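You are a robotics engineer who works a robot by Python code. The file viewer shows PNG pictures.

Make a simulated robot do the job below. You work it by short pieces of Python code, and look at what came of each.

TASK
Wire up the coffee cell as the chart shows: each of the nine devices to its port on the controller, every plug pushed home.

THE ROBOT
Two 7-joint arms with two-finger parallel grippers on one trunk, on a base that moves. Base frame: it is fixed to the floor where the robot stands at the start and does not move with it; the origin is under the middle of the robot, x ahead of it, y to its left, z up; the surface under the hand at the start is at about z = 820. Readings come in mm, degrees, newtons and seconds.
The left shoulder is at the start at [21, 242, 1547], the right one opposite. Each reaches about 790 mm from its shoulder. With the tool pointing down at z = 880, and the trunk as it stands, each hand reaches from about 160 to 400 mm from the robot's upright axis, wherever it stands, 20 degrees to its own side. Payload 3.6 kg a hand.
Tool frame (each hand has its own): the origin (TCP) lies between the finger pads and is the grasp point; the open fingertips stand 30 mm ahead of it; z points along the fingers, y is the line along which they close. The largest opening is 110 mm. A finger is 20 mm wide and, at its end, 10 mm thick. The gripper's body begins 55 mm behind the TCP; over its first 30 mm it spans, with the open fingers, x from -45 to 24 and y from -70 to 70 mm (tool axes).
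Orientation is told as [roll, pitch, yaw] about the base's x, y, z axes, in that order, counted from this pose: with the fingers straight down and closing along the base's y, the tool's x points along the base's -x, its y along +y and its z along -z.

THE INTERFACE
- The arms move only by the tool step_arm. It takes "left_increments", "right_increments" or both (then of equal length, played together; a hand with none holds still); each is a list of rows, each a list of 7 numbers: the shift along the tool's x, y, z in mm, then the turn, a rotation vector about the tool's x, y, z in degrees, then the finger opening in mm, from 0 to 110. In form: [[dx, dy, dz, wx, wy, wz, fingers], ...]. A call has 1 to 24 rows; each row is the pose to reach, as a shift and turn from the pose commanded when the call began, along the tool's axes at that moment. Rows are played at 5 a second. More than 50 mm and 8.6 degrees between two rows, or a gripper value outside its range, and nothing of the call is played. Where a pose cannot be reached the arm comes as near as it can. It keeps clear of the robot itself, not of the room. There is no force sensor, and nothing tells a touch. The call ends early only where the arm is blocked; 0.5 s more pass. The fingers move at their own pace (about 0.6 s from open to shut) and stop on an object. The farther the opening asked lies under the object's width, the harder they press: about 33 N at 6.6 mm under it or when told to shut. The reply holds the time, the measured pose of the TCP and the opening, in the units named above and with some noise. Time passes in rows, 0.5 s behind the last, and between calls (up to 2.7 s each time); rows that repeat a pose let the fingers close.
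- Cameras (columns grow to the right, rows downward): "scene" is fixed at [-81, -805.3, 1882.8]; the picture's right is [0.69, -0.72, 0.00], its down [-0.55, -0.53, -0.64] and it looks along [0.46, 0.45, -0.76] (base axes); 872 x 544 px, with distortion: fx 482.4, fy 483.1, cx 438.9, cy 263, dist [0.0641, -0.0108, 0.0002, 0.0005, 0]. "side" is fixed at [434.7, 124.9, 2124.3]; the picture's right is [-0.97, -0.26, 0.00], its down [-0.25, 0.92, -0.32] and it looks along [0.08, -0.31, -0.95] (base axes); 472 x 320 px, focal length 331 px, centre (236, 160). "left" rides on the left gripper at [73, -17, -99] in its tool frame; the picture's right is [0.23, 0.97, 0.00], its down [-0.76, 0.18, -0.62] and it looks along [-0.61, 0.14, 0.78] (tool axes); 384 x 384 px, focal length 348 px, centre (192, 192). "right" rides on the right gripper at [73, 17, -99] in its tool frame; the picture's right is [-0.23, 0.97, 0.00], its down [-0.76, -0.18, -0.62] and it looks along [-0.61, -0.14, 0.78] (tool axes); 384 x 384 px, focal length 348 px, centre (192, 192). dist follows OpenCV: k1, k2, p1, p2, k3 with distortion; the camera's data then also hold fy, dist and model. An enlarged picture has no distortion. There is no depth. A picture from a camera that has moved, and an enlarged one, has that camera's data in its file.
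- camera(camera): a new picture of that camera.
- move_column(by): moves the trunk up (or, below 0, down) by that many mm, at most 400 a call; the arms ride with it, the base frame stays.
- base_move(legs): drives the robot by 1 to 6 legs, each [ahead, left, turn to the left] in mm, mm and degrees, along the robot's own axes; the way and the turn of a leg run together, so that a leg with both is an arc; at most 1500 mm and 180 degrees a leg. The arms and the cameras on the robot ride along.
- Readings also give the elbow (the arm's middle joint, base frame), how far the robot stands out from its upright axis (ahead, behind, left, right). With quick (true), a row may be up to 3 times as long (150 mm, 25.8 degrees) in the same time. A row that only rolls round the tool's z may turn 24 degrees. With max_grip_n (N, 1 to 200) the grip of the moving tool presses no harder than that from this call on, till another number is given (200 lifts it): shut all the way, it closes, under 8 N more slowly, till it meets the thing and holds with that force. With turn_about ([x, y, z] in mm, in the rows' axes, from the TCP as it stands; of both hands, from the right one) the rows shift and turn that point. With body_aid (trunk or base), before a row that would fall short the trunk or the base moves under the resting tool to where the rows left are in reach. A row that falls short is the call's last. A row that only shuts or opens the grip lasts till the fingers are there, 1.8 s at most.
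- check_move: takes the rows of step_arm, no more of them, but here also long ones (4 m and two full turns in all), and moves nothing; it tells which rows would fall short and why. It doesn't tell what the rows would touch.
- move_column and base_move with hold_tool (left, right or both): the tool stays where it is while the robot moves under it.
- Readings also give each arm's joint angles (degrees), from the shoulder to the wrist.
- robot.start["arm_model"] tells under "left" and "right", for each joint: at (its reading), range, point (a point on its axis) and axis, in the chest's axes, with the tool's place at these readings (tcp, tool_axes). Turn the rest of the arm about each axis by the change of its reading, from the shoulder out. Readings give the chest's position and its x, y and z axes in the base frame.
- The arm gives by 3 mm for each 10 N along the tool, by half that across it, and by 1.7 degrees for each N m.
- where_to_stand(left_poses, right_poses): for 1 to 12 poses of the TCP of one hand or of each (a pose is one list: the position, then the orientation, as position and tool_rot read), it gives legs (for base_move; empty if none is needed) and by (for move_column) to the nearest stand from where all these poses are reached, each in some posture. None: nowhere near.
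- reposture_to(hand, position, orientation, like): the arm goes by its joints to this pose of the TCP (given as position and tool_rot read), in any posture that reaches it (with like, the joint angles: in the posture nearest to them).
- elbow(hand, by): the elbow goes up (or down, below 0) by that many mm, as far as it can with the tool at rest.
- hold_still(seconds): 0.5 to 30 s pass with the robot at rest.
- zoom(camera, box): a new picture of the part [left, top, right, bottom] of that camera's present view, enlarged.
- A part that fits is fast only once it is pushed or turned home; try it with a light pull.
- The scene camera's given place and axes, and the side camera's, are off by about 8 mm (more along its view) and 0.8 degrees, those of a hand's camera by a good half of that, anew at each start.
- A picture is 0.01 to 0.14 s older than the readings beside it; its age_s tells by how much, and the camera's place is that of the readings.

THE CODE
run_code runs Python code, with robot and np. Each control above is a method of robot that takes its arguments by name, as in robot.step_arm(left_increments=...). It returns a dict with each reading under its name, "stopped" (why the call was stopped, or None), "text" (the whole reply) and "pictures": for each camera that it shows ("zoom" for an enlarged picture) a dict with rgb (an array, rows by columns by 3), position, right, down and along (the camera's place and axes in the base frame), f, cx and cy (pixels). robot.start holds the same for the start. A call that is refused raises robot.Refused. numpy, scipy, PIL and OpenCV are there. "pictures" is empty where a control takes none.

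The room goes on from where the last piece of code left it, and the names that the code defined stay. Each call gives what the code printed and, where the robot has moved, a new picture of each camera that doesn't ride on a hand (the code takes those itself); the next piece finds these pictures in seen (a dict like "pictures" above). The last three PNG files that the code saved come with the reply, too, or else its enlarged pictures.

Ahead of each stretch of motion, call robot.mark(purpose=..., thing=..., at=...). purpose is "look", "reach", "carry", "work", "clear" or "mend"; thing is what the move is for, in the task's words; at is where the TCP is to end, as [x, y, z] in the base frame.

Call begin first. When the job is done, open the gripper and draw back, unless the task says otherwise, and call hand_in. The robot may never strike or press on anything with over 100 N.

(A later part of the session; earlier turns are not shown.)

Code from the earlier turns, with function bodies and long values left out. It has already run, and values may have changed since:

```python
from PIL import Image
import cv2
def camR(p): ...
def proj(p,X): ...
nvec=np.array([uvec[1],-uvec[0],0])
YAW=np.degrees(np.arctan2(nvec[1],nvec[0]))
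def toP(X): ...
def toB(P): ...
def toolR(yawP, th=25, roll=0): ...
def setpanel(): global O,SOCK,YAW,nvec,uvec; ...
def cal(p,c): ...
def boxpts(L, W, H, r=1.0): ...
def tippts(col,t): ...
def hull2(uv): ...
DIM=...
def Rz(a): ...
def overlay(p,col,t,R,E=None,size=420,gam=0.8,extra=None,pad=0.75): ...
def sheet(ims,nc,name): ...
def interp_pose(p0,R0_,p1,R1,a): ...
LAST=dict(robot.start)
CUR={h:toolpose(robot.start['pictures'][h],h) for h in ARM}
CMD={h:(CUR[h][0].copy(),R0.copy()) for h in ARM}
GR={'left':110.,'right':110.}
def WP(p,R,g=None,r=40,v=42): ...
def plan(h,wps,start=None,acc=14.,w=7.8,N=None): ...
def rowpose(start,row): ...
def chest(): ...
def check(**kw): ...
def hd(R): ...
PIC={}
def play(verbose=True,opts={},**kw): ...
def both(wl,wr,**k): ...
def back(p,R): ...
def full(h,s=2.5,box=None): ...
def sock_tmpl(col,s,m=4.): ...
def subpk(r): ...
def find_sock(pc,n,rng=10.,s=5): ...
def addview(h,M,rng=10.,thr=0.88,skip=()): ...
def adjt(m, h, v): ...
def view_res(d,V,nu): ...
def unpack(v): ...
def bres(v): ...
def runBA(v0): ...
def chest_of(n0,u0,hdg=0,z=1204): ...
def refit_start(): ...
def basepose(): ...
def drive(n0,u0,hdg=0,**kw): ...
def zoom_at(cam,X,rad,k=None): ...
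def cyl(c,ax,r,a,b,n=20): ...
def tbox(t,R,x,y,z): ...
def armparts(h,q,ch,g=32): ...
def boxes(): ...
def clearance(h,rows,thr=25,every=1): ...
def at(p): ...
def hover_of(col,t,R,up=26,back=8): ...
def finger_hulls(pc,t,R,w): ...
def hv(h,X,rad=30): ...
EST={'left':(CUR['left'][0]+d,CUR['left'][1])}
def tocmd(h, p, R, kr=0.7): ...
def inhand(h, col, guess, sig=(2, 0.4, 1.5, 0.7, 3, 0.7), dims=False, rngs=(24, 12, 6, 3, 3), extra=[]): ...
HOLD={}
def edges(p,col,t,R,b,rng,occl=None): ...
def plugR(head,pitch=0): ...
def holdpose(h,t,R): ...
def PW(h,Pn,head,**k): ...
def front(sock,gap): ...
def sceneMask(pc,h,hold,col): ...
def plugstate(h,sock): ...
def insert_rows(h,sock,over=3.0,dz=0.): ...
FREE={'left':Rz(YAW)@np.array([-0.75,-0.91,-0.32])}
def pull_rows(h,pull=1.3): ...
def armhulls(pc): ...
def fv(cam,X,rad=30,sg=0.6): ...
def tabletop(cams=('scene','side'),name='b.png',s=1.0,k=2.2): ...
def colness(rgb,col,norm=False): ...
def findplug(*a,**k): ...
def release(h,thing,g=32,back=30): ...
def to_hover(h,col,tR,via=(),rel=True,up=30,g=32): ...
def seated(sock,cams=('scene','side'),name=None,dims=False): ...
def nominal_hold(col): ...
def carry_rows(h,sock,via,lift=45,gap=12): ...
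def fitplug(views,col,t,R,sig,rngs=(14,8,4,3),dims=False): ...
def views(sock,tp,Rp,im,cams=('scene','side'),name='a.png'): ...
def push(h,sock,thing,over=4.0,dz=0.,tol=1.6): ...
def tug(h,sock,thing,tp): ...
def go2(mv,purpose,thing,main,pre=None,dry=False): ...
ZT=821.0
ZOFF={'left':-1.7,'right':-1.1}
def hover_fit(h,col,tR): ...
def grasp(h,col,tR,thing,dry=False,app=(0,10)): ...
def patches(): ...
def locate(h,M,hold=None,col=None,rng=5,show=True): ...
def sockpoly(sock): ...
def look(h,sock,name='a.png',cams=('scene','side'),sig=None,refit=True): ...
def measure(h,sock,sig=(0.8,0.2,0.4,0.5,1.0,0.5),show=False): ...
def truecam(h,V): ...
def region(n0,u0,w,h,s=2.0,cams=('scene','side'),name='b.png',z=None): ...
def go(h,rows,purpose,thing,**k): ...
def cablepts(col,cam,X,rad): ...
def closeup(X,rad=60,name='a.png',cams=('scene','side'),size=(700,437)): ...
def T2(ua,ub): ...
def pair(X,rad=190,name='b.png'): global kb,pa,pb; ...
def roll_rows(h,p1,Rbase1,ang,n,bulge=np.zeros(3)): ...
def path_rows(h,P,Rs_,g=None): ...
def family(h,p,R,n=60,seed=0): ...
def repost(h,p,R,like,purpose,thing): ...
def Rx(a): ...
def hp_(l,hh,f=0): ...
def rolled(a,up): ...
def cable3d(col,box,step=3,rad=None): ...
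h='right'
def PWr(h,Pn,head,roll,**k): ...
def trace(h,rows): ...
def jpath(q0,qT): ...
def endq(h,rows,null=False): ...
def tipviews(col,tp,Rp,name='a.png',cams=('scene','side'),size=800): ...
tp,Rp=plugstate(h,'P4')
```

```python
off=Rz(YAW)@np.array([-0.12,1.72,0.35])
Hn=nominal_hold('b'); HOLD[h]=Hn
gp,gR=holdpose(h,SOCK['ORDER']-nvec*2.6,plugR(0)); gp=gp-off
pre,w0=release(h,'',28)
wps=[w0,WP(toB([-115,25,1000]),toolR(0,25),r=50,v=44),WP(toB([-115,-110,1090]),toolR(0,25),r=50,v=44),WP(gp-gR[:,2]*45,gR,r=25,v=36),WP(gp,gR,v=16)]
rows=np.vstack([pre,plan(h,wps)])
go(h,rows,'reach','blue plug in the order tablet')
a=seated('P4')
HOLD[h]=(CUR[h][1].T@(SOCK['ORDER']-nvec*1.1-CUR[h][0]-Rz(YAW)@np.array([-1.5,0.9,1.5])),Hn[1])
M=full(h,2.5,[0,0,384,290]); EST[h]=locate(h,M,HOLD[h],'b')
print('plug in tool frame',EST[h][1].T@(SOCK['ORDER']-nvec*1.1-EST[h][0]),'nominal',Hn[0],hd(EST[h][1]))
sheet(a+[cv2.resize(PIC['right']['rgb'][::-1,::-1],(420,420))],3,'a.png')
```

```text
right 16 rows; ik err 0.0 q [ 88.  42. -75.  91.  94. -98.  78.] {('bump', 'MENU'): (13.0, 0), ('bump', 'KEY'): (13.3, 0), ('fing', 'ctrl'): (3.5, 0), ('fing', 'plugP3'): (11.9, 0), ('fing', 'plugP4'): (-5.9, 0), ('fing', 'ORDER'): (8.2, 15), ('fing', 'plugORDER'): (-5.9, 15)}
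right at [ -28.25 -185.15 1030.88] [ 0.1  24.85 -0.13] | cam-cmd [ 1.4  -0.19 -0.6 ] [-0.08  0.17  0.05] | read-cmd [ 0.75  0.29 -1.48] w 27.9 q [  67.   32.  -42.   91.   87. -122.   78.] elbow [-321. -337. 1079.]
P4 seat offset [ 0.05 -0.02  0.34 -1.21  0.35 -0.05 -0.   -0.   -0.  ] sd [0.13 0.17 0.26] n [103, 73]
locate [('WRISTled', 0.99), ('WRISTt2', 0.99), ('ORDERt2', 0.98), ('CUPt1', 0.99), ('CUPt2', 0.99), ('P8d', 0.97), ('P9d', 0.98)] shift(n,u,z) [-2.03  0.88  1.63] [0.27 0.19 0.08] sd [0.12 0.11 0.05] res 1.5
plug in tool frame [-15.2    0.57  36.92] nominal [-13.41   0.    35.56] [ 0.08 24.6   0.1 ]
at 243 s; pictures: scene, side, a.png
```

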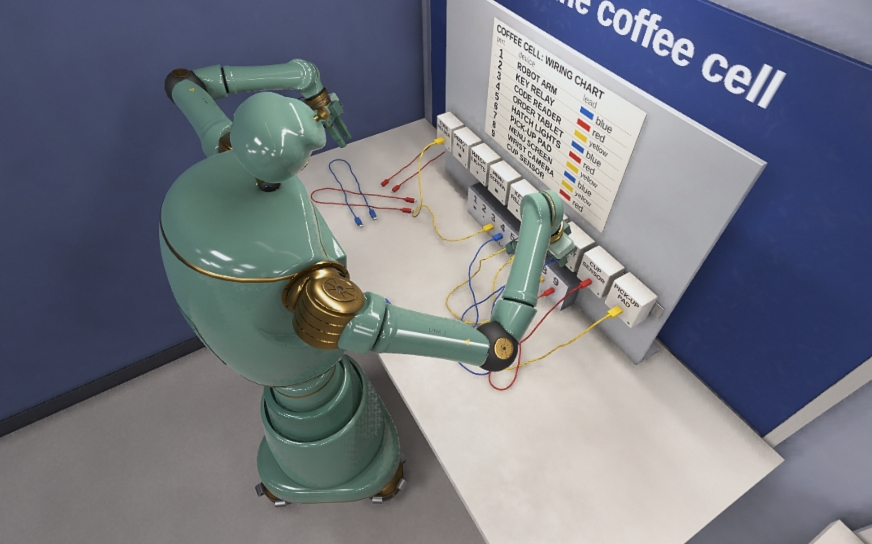

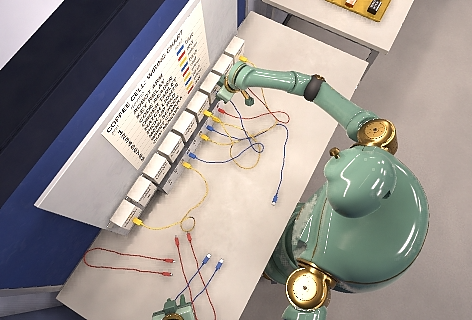

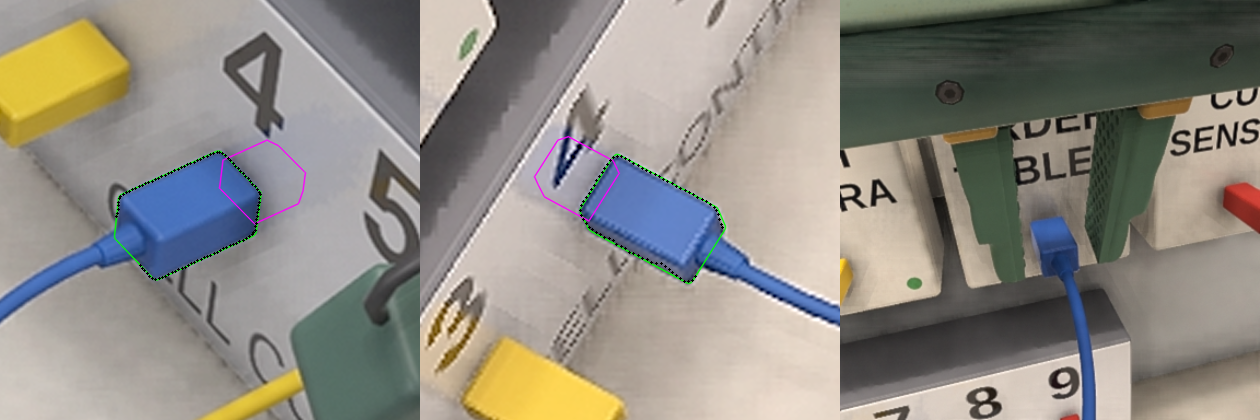

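```python
E0=EST[h][0].copy(); R_=CMD[h][1]; nl=R_.T@nvec
FREE[h]=EST[h][0]-CMD[h][0]
HOLD[h]=(EST[h][1].T@(SOCK['ORDER']-nvec*1.1-EST[h][0])*[1,0,1],EST[h][1].T@plugR(0))
rows=np.array([[0,0.55,0,0,0,0,28],[0,0.55,0,0,0,0,0]]+[np.r_[nl*s+[0,0.55,0],0,0,0,0] for s in (2.5,5.5,7.6,7.6)],float)
robot.mark(purpose='work',thing='blue plug into the order tablet',at=at(rowpose(CMD[h],rows[-1])[0])); play(False,**{h:rows})
tp,Rp,im=measure(h,'ORDER'); print('hand moved',Rz(-YAW)@(EST[h][0]-E0),'gave',Rz(-YAW)@(EST[h][0]-CMD[h][0]-FREE[h]))
ok=tug(h,'ORDER','blue plug in the order tablet',tp); print('hand moved',Rz(-YAW)@(EST[h][0]-E0))
tipviews('b',SOCK['ORDER'],plugR(0),'b.png')
```

```text
in-hand change [ 1.05 -0.09  0.82 -0.13 -0.51  0.18] n [32] med 0.3
ORDER front-socket [ 1.11 -0.32  0.01] tip [14.11 -0.28 -0.01] yaw,pitch(up),roll [ 0.2  -0.08 -0.18] | est-cmd [-6.79  0.84  0.53]
hand moved [ 1.43  0.35 -0.5 ] gave [-6.17 -0.2  -0.5 ]
in-hand change [ 1.07 -0.08  0.82 -0.15 -0.51  0.18] n [31] med 0.26
ORDER front-socket [ 1.12 -0.34 -0.08] tip [14.12 -0.32  0.05] yaw,pitch(up),roll [ 0.1   0.57 -0.21] | est-cmd [0.56 1.07 0.6 ]
plug moved [ 0.01 -0.02 -0.09] arm gave [ 1.19  0.03 -0.43]
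FAST
hand moved [ 1.12  0.39 -0.93]
at 245 s; pictures: scene, side, a.png, b.png
```

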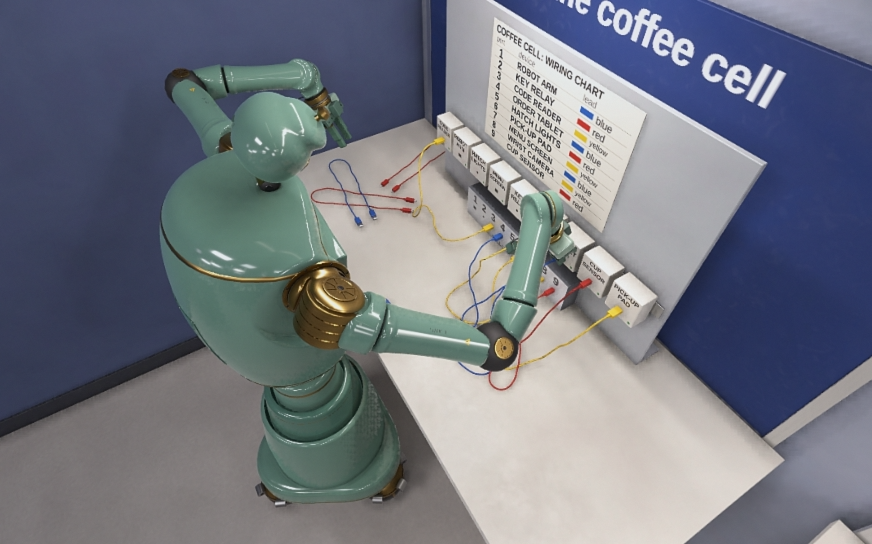

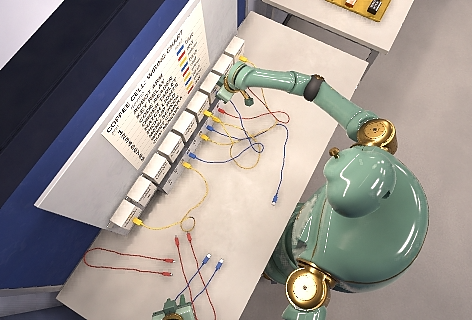

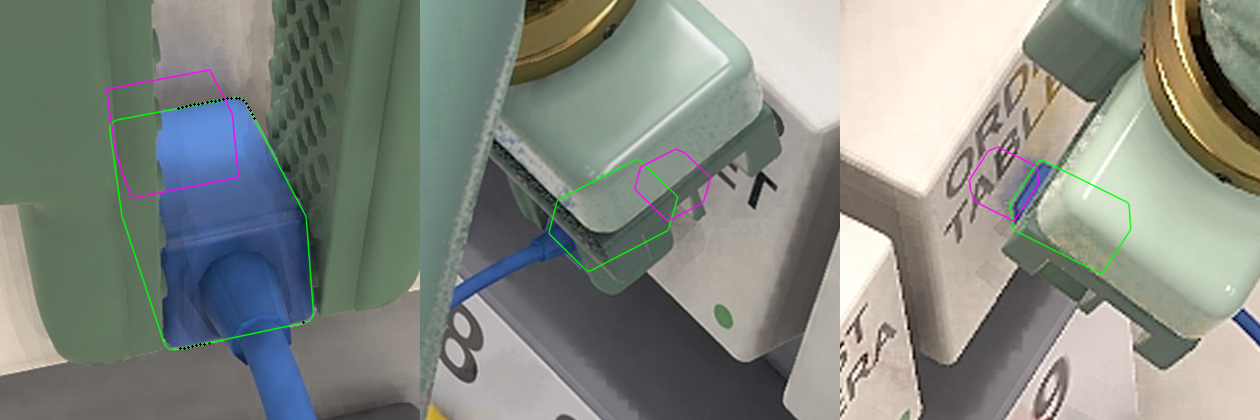

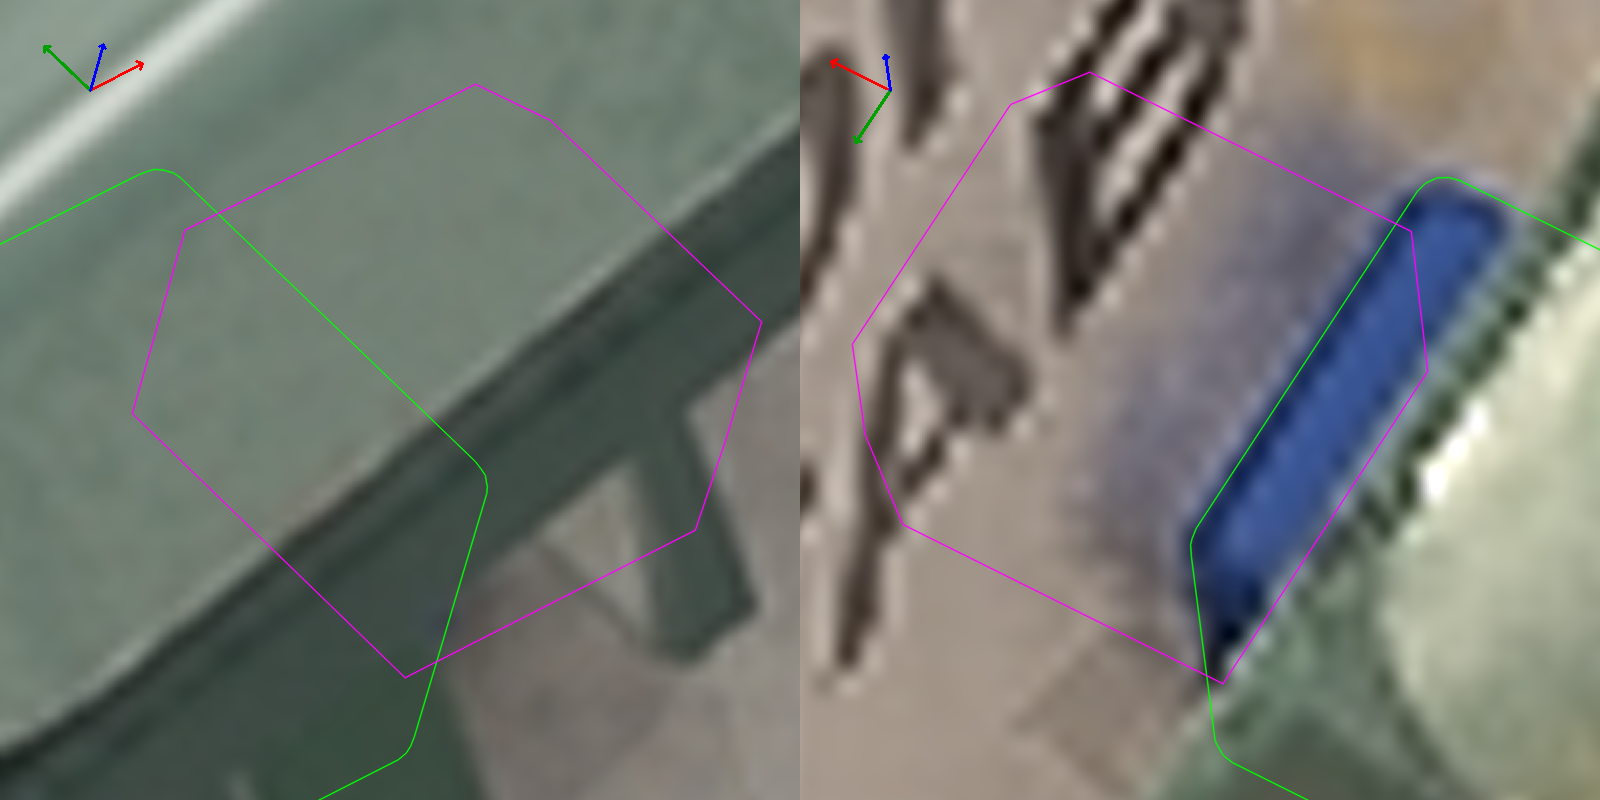

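```python
region(-60,740,520,400,1.7,name='a.png')
closeup(toB([-280,460,825]),100,'b.png')
print(toP(CMD['left'][0]),hd(CMD['left'][1]),GR)
```

```text
[-267.11  517.82 1031.31] [-45.32  25.    -0.  ] {'left': 32.0, 'right': 0.0}
at 245 s; pictures: a.png, b.png
```

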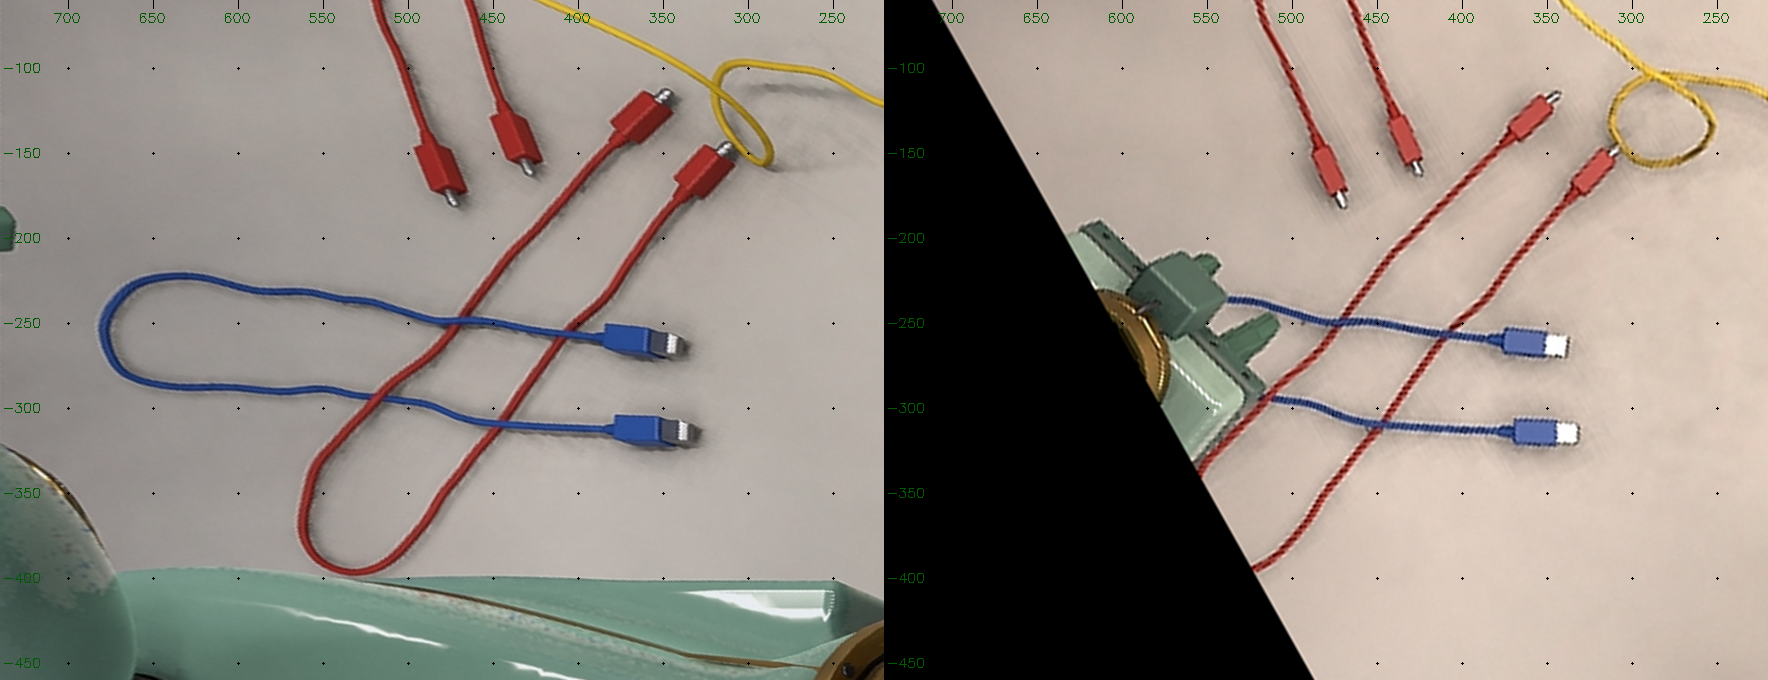

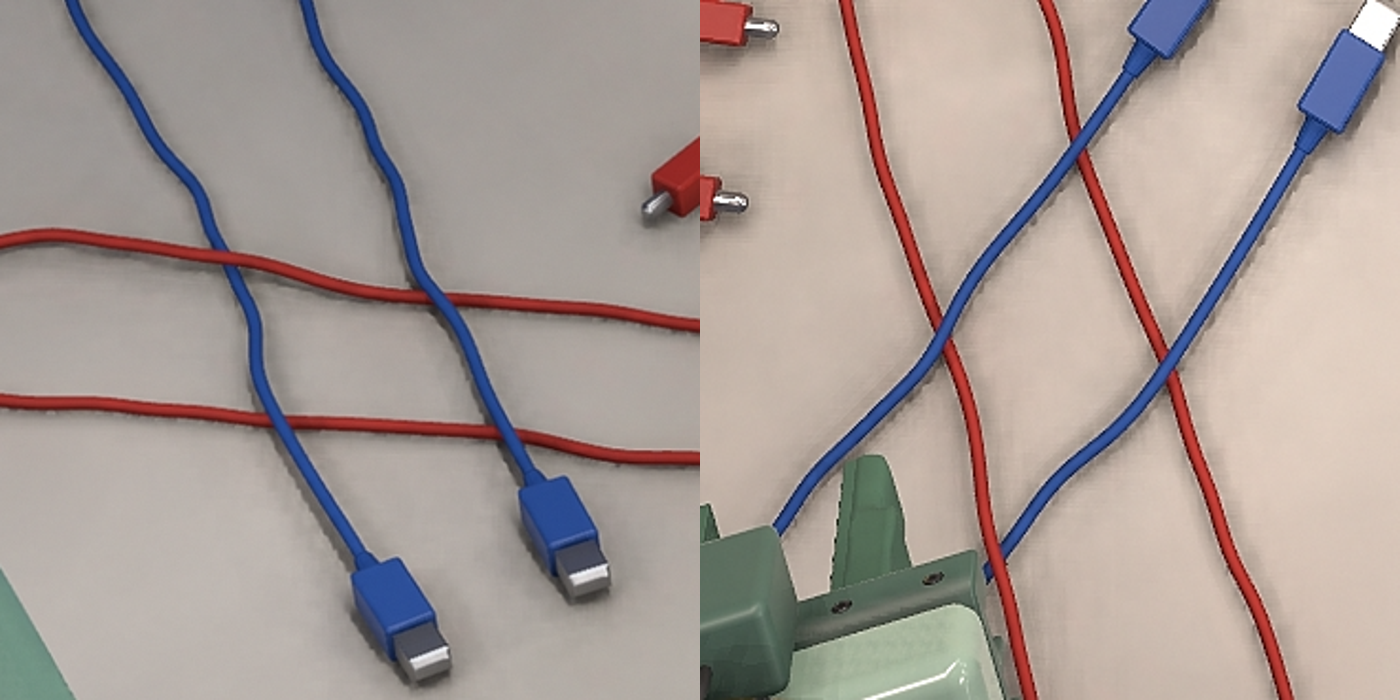

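```python
pre,w0=release('right','',30)
wr=[w0,WP(toB([-140,-215,1090]),toolR(10,25),r=50,v=44),WP(toB([-290,-320,1060]),toolR(45,25),v=44)]
wl=[WP(toB([-289,570,940]),toolR(-90,0),g=20,r=25,v=42),WP(toB([-289,570,900]),toolR(-90,0),g=20,v=24)]
r=go2(both(wl,wr),'reach','blue lead (free it from the red lead)','left',pre=True)
a=seated('ORDER')
P=cablepts('b','left',toB([-289,562,ZT+2]),20); print(P[::8])
Image.fromarray(PIC['left']['rgb'][::-1,::-1]).resize((768,768),Image.BICUBIC).save('b.png')
print(ZOFF)
```

```text
left 13 rows; ik err 0.0 q [ 59.  93. -74. 106. 108. -81. -53.] {}
right 13 rows; ik err 0.0 q [ 64. 105. -54. 133. 125. -73.   3.] {('fing', 'ORDER'): (8.3, 0), ('fing', 'plugORDER'): (-6.4, 0)}
left at [-288.77  568.59  899.09] [-89.75  -0.16  -0.03] | cam-cmd [-0.13 -1.42 -0.91] [ 0.16 -0.01  0.25] | read-cmd [-0.42 -2.06 -0.5 ] w 20.3 q [ 65.  93. -79. 106. 108. -81. -52.] elbow [-555.  606. 1197.]
right at [-290.02 -320.21 1057.81] [45.09 25.29 -0.09] | cam-cmd [-0.07 -0.2  -2.19] [ 0.08 -0.3   0.05] | read-cmd [-0.33 -0.37 -0.6 ] w 29.8 q [  -4.   64.   35.  133.  132. -121.   30.] elbow [-572. -480. 1080.]
ORDER seat offset [ 0.16 -0.01  0.   -0.22  0.31  0.25  0.    0.    0.  ] sd [0.11 0.12 0.2 ] n [123, 78]
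[[-287.38  555.62]
 [-287.63  559.12]
 [-287.63  557.12]
 [-287.63  555.12]
 [-287.63  553.12]
 [-287.63  551.12]
 [-287.88  561.12]
 [-287.88  550.62]
 [-287.88  548.62]
 [-288.13  562.38]
 [-288.13  547.12]
 [-288.38  564.62]
 [-288.63  568.88]
 [-288.63  566.88]
 [-288.88  581.88]
 [-288.88  572.88]
 [-288.88  570.88]
 [-288.88  568.88]
 [-289.13  580.62]
 [-289.13  578.62]
 [-289.13  576.62]
 [-289.13  574.62]
 [-289.13  572.62]
 [-289.38  542.62]]
{'left': -1.7, 'right': -1.1}
at 249 s; pictures: scene, side, b.png
```

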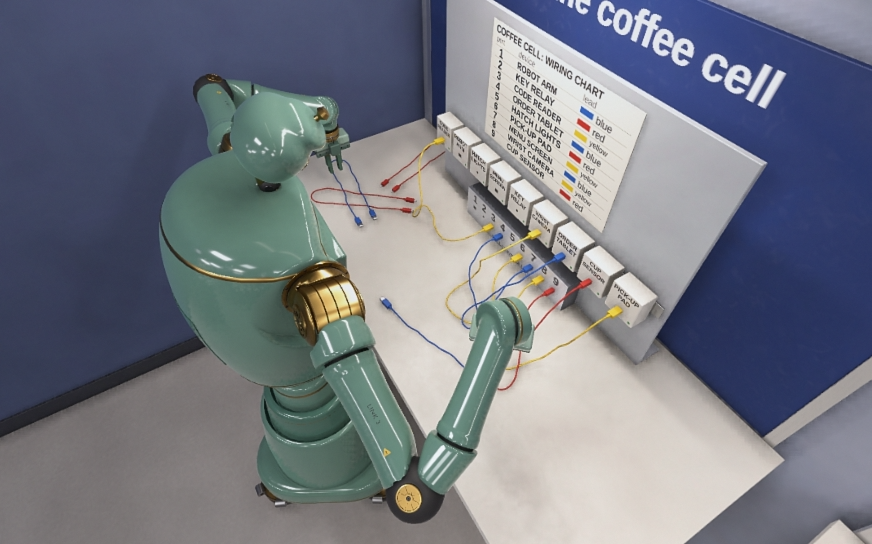

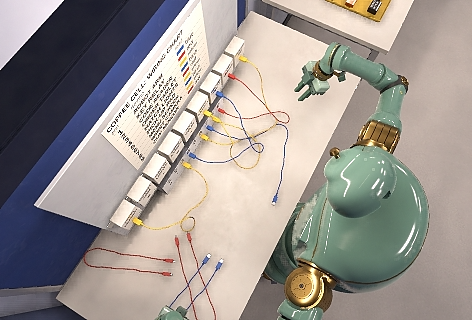

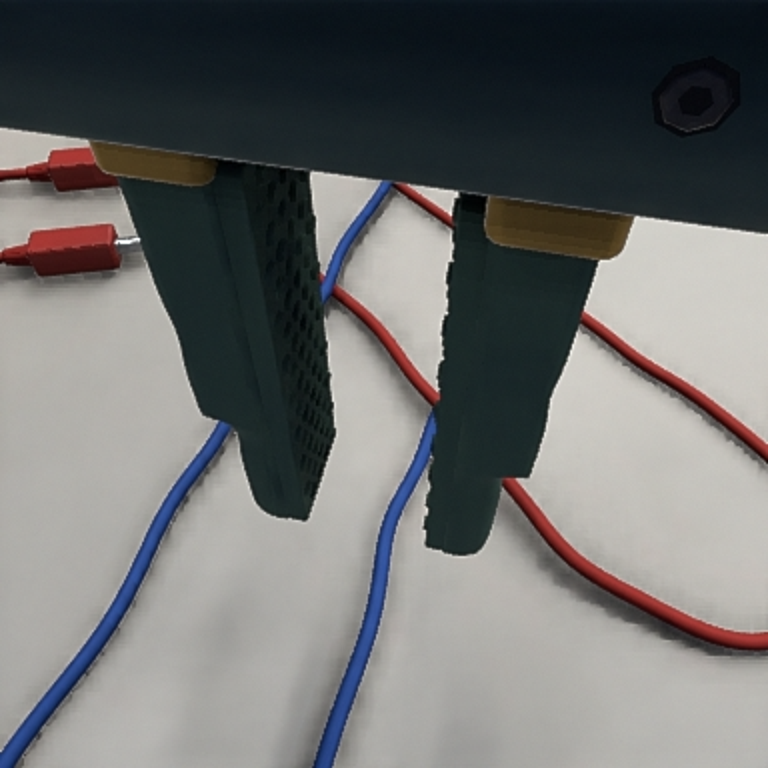

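```python
h='left'; EST[h]=CUR[h]
p,Rc=tocmd(h,toB([-288.7,571,849.0]),toolR(-92,0))
rows=plan(h,[WP(p,Rc,g=18,v=14)],acc=9); rows=np.vstack([rows,np.r_[rows[-1][:6],0]])
go(h,rows,'reach','blue lead (free it from the red lead)',settle=False,thr=5)
def PN(Pn,R,**k): return WP(toB(Pn)-27*R[:,2],R,**k)
wps=[PN([-289,580,872],toolR(-92,-22),r=25,v=26),PN([-290,602,950],toolR(-92,-40),r=50,v=24),PN([-292,590,1108],toolR(-92,-40),v=22)]
rows=plan(h,wps,acc=6)
if LAST['left_width']>1.5:
    go(h,rows,'work','blue lead (free it from the red lead)')
    pair(toB([-280,480,900]),230,'b.png')
    Image.fromarray(PIC['left']['rgb'][::-1,::-1]).resize((768,768),Image.BICUBIC).save('a.png')
```

```text
left 6 rows; ik err 0.0 q [ 54.  88. -76. 101. 103. -72. -58.] {('fing', 'table'): (-1.1, 5)}
left at [-289.52  571.63  851.56] [-91.87   0.05   0.02] | cam-cmd [-0.76 -0.6   1.65] [ 0.06 -0.02  0.31] | read-cmd [-0.59 -1.48  0.69] w 3.0 q [ 60.  89. -82. 101. 103. -72. -58.] elbow [-539.  603. 1179.]
left 21 rows; ik err 202.6 q [ 168.   85. -145.  126.  150. -162.   19.] {('fing', 'table'): (0.3, 0)}
left at [-293.95  571.56 1127.73] [-91.92 -40.02  -0.05] | cam-cmd [-1.57 -0.72 -0.95] [0.03 0.03 0.11] | read-cmd [-0.19 -2.03 -0.78] w 2.8 q [  12.  107.    1.  127.  123. -134.  -10.] elbow [-548.  591. 1297.]
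at 257 s; pictures: scene, side, b.png, a.png
```

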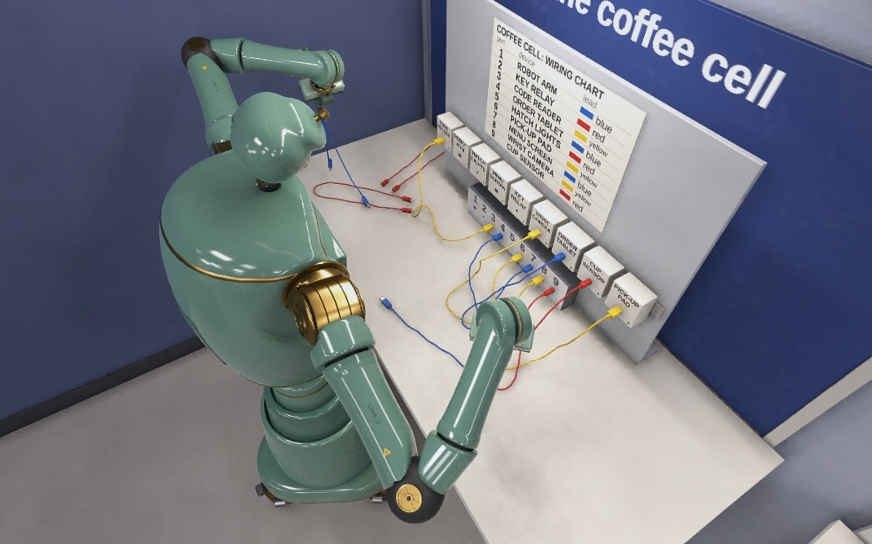

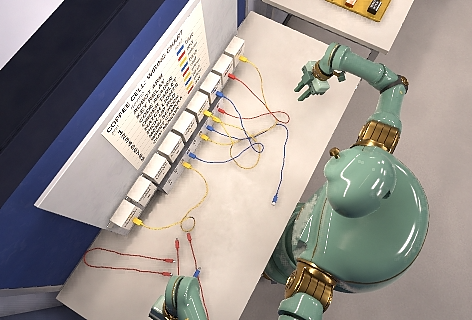

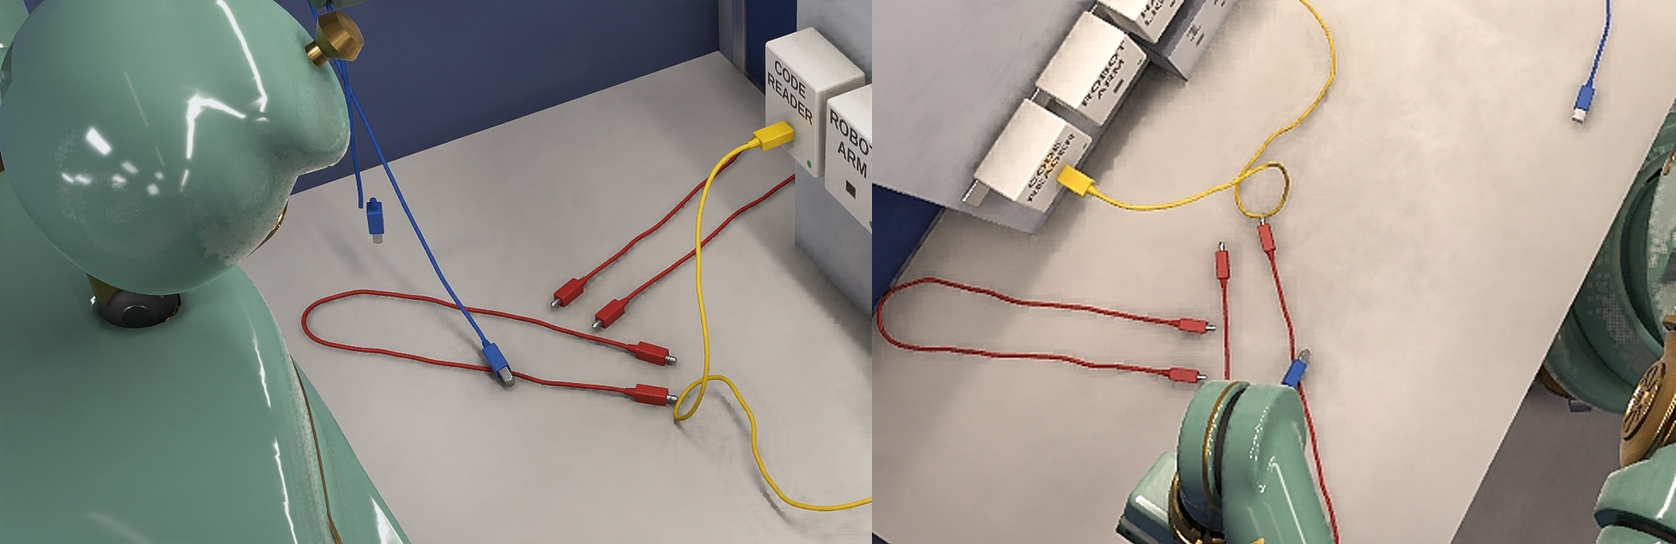

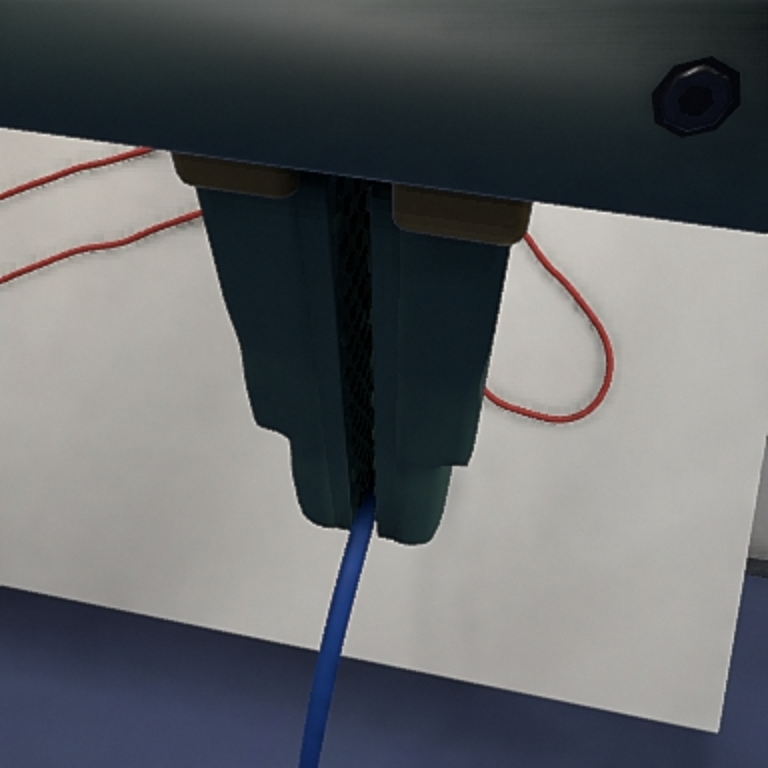

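```python
wps=[PN([-272,440,1185],toolR(-90,-28),r=70,v=26),PN([-268,370,1232],toolR(-88,-12),r=50,v=24),PN([-275,265,1225],toolR(-86,0),v=22)]
rows=plan(h,wps,acc=4); print(len(rows))
go(h,rows,'carry','blue lead',settle=False,thr=40)
pair(toB([-280,330,930]),230,'b.png')
```

```text
20
left 20 rows; ik err 71.9 q [ -18.  136.   59.  112.  162. -113.    8.] {}
left hand would fall short: row 13, 14, 15, 16, 17, 18, 19, 20 (row 13: joint 5 at its end (1 is at the shoulder); short by 24.0 mm and 4.0 degrees; another posture of the arm reaches the last pose; with body_aid the robot looks for a place from which the rows are in reach)
Traceback (most recent call last):
  File "code142", line 4, in <module>
    go(h,rows,'carry','blue lead',settle=False,thr=40)
    ~~^^^^^^^^^^^^^^^^^^^^^^^^^^^^^^^^^^^^^^^^^^^^^^^^
  File "code63", line 3, in go
    def go(h,rows,purpose,thing,**k): return _go(h,rows,'mend' if MEND[0] else purpose,thing,**k)
                                             ~~~^^^^^^^^^^^^^^^^^^^^^^^^^^^^^^^^^^^^^^^^^^^^^^^^^
  File "code33", line 20, in go
    if 'every row is in reach' not in c: print(c); raise ValueError('not in reach')
                                                   ^^^^^^^^^^^^^^^^^^^^^^^^^^^^^^^^
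ValueError: not in reach
at 257 s; pictures: scene, side
```

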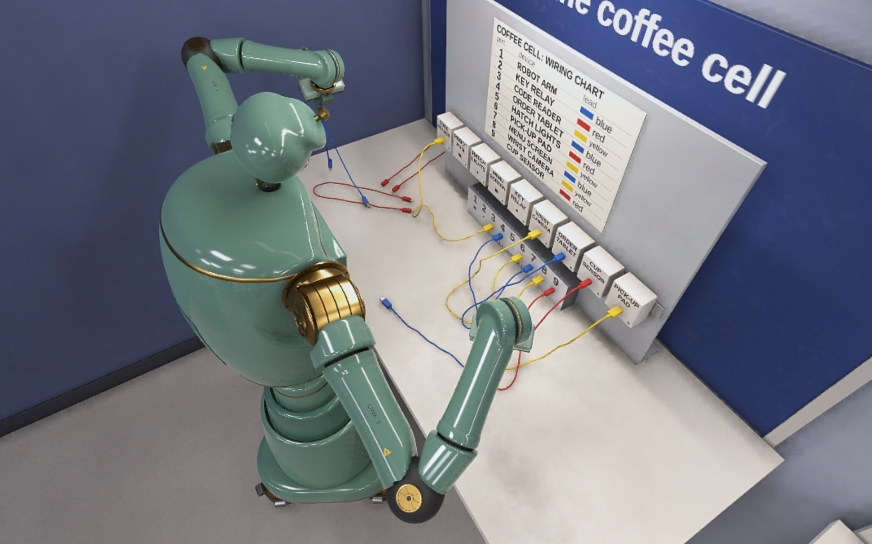

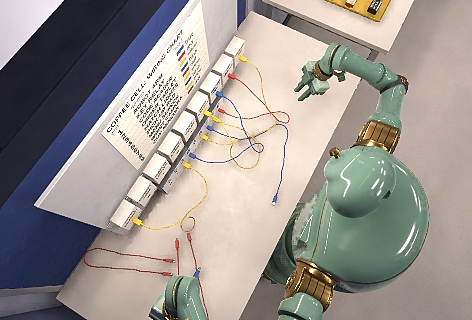

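```python
for hd_,th_,rl in [(-86,-40,0),(-86,-30,25),(-70,-25,20),(-86,-15,35),(-60,-30,0),(-50,-10,0),(-86,-40,30)]:
    R1_=toolR(hd_,th_,rl); Rm=interp_pose(CMD[h][0],CMD[h][1],CMD[h][0],R1_,0.55)[1]
    u1=265-0.5*abs(th_)
    wps=[PN([-272,440,1185],Rm,r=70,v=26),PN([-268,360,1228],R1_,r=50,v=24),PN([-275,u1,1222],R1_,v=22)]
    rows=plan(h,wps,acc=4); print((hd_,th_,rl),len(rows),np.round(endq(h,rows,True)),check(left=rows[:24])[:120])
```

```text
(-86, -40, 0) 21 [ -19.  145.   53.  111.  162. -133.   28.] left hand would fall short: row 13, 14, 15, 16, 17, 18, 19, 20, 21 (row 13: joint 2, 5 at its end (1 is at the shoulder)
(-86, -30, 25) 21 [ -21.  145.   68.  124.  161. -127.   46.] left hand would fall short: row 18, 19, 20, 21 (row 18: joint 2, 5 at its end (1 is at the shoulder); short by 9.0 mm an
(-70, -25, 20) 21 [ -20.  145.   62.  117.  162. -126.   50.] left hand would fall short: row 16, 17, 18, 19, 20, 21 (row 16: joint 2, 5 at its end (1 is at the shoulder); short by 9
(-86, -15, 35) 21 [ -14.  141.   67.  136.  144. -109.   37.] every row is in reach
(-60, -30, 0) 21 [ -17.  145.   45.  103.  162. -131.   41.] left hand would fall short: row 11, 12, 13, 14, 15, 16, 17, 18, 19, 20, 21 (row 11: joint 2, 5 at its end (1 is at the s
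(-50, -10, 0) 21 [ -18.  145.   55.  107.  162. -120.   45.] left hand would fall short: row 11, 12, 13, 14, 15, 16, 17, 18, 19, 20, 21 (row 11: joint 5 at its end (1 is at the shou
(-86, -40, 30) 21 [ -22.  145.   67.  125.  162. -134.   59.] left hand would fall short: row 16, 17, 18, 19, 20, 21 (row 16: joint 2, 5 at its end (1 is at the shoulder); short by 2
at 260 s; pictures: scene, side
```

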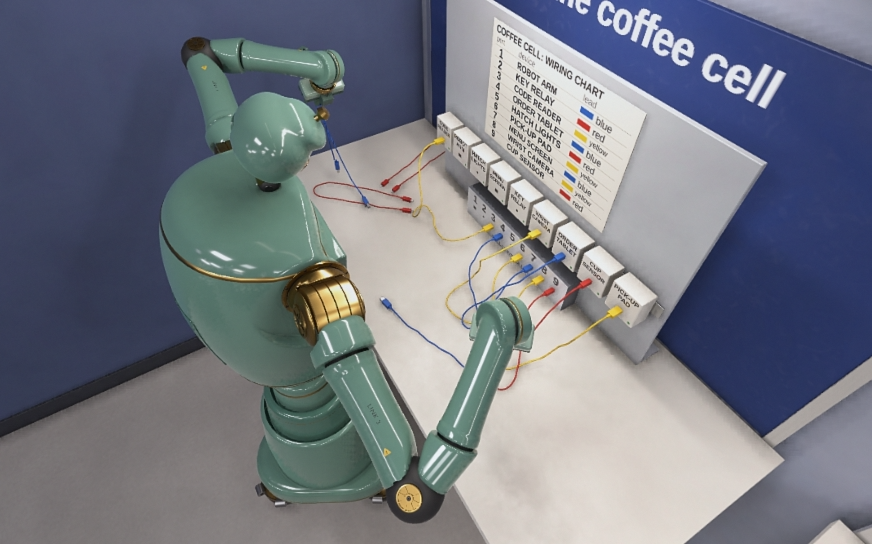

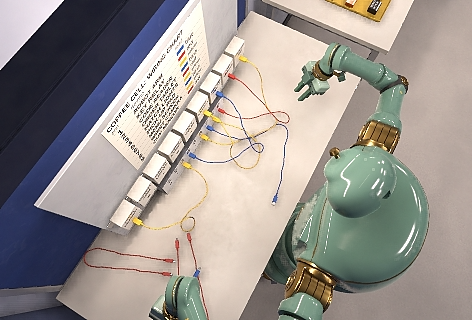

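```python
R1_=toolR(-86,-12,35); Rm=interp_pose(CMD[h][0],CMD[h][1],CMD[h][0],R1_,0.55)[1]
wps=[PN([-272,450,1180],Rm,r=70,v=26),PN([-268,365,1222],R1_,r=50,v=24),PN([-275,275,1216],R1_,v=22)]
rows=plan(h,wps,acc=4)
go(h,rows,'carry','blue lead',settle=False,thr=40)
pair(toB([-280,330,930]),230,'b.png')
```

```text
left 20 rows; ik err 0.0 q [ -10.  136.   62.  138.  140. -103.   30.] {}
left at [-287.73  267.17 1236.25] [-78.88 -10.07  35.62] | cam-cmd [ 1.63 -1.62 -1.39] [ 0.26 -0.04  0.16] | read-cmd [ 0.26 -2.92 -1.83] w 2.8 q [ -1. 141.  52. 138. 138. -92.  23.] elbow [-514.  472. 1450.]
at 264 s; pictures: scene, side, b.png
```

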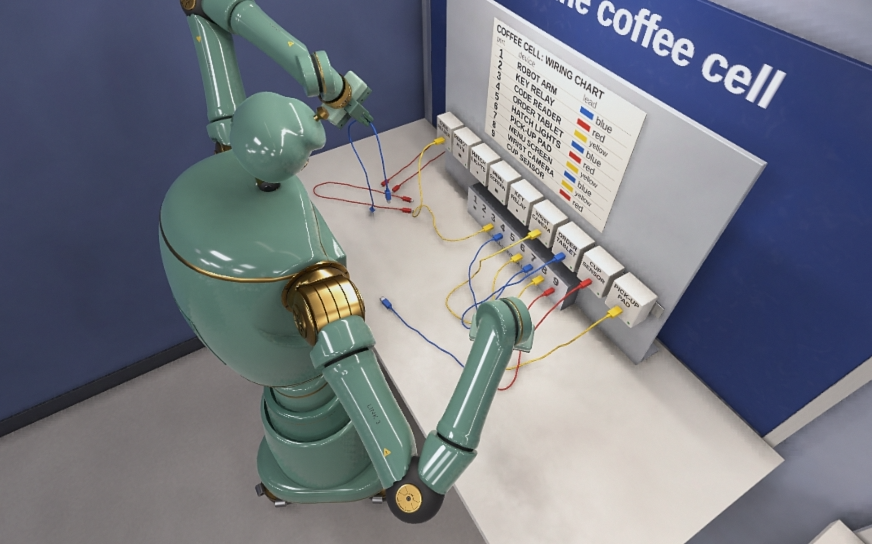

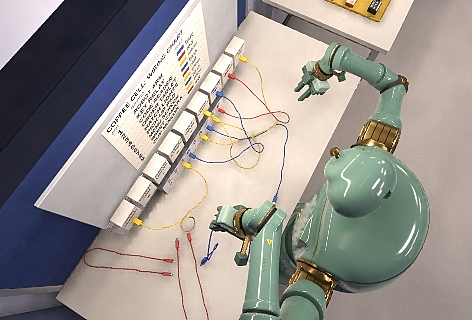

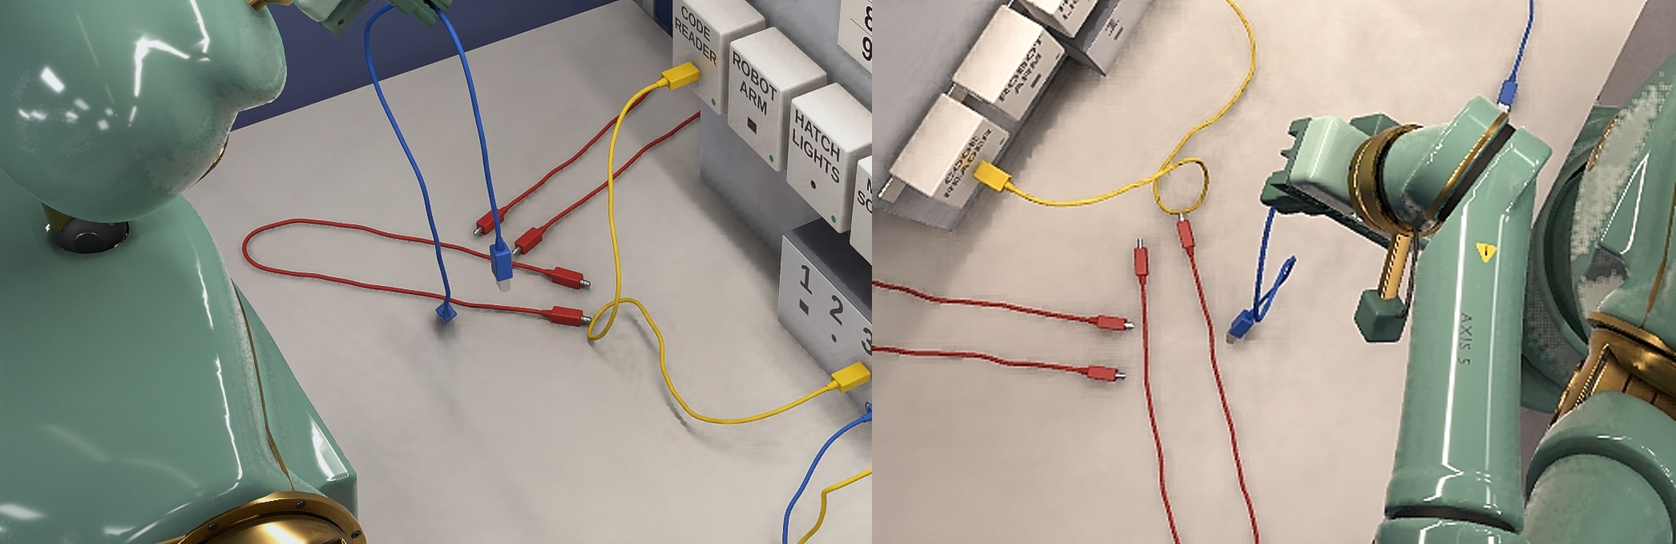

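```python
wA=[PN([-258,212,1238],toolR(-86,-5,38),r=30,v=20),PN([-268,245,1200],toolR(-88,-3,28),r=30,v=24),PN([-315,300,1110],toolR(-90,0,8),r=40,v=28),PN([-336,335,1060],toolR(-90,0,0),r=40,v=30),
    PN([-345,435,985],toolR(-90,0,0),r=50,v=34),PN([-348,515,900],toolR(-90,0,0),r=40,v=34),PN([-348,538,846],toolR(-90,0,0),v=28)]
rows=plan(h,wA,acc=8); print(len(rows)); print(check(left=rows[:24])); trace(h,rows[::2])
```

```text
23
every row is in reach
[ -6. 138.  59. 138. 139. -99.  27.] [-497.  485. 1437.] [-393.  219. 1391.] 0.0
[-11. 140.  66. 135. 139. -99.  30.] [-476.  474. 1438.] [-391.  200. 1401.] 0.0
[-17. 137.  69. 134. 139. -98.  26.] [-459.  488. 1420.] [-378.  211. 1399.] 0.0
[-20. 129.  65. 137. 141. -98.  19.] [-461.  521. 1387.] [-364.  248. 1377.] 0.0
[-21. 121.  59. 140. 144. -98.  13.] [-469.  548. 1353.] [-352.  283. 1343.] 0.0
[-22. 114.  49. 142. 143. -99.   7.] [-481.  570. 1319.] [-341.  317. 1302.] 0.0
[ -20.  103.   38.  142.  138. -105.    2.] [-509.  594. 1268.] [-336.  362. 1259.] 5.6
[ -17.   84.   31.  141.  134. -122.    0.] [-555.  606. 1173.] [-343.  414. 1217.] 0.0
[ -23.   69.   35.  135.  127. -131.   -9.] [-597.  592. 1107.] [-346.  463. 1172.] 0.0
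[ -25.   61.   34.  128.  115. -128.  -25.] [-625.  574. 1072.] [-347.  507. 1122.] 0.0
[ -24.   56.   30.  121.  104. -122.  -37.] [-634.  561. 1050.] [-348.  531. 1079.] 0.0
[ -25.   56.   28.  118.  100. -118.  -41.] [-636.  560. 1049.] [-348.  538. 1063.] 0.0
at 267 s; pictures: scene, side
```

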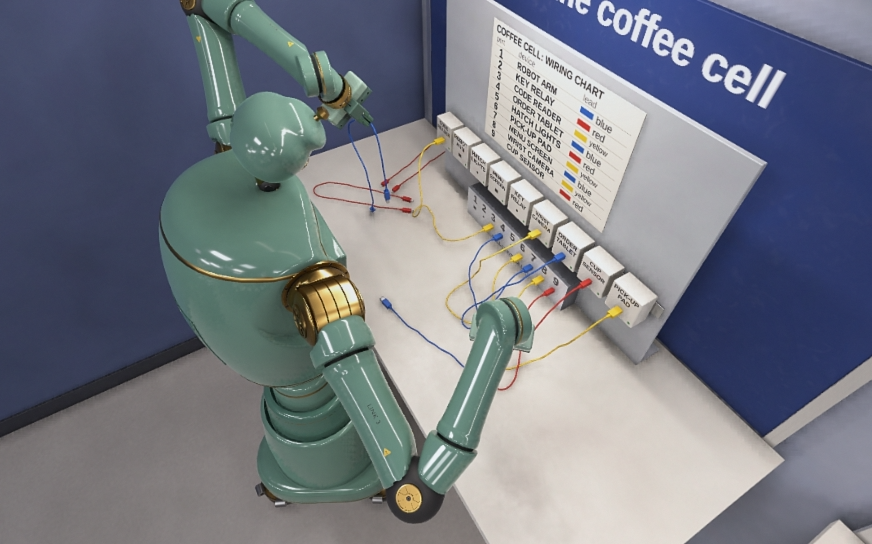

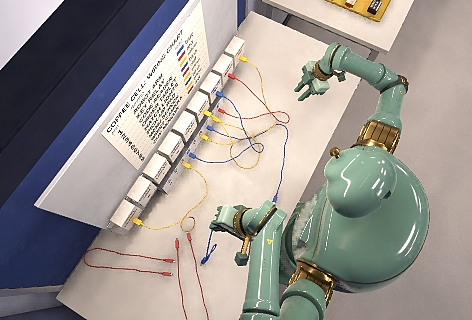

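```python
rows=plan(h,[PN([-258,212,1240],toolR(-86,-5,38),v=12)],acc=4); print(len(rows))
go(h,rows,'carry','blue lead',settle=False,thr=40)
pair(toB([-280,300,930]),200,'b.png')
Pb=cable3d('b',((-360,-190),(150,400),(824,1100)),step=3)
for z in range(830,1100,20):
    s_=Pb[abs(Pb[:,2]-z)<4]
    if len(s_): 
        o=np.sort(s_[:,1]); cut=np.nonzero(np.diff(o)>10)[0]; parts=np.split(s_[np.argsort(s_[:,1])],cut+1); print(z,[np.round(x[:,:2].mean(0)) for x in parts])
```

```text
9
left 9 rows; ik err 0.0 q [ -18.  142.   74.  132.  138. -102.   34.] {}
left at [-273.92  207.12 1260.4 ] [-82.62  -4.22  38.11] | cam-cmd [ 0.08 -1.45 -0.8 ] [ 0.28 -0.03  0.29] | read-cmd [ 0.43 -1.74 -0.9 ] w 2.8 q [-10. 145.  65. 132. 137. -93.  28.] elbow [-477.  453. 1455.]
830 [array([-249.,  380.])]
850 [array([-250.,  368.])]
870 [array([-250.,  354.])]
890 [array([-250.,  340.])]
910 [array([-252.,  329.])]
930 [array([-252.,  317.])]
950 [array([-222.,  232.]), array([-252.,  303.])]
970 [array([-223.,  219.]), array([-253.,  302.])]
990 [array([-225.,  212.]), array([-254.,  297.])]
1010 [array([-226.,  207.]), array([-255.,  293.])]
1030 [array([-228.,  206.]), array([-254.,  291.])]
1050 [array([-230.,  202.]), array([-253.,  291.])]
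1070 [array([-232.,  203.]), array([-256.,  290.])]
1090 [array([-235.,  202.]), array([-259.,  291.])]
at 270 s; pictures: scene, side, b.png
```

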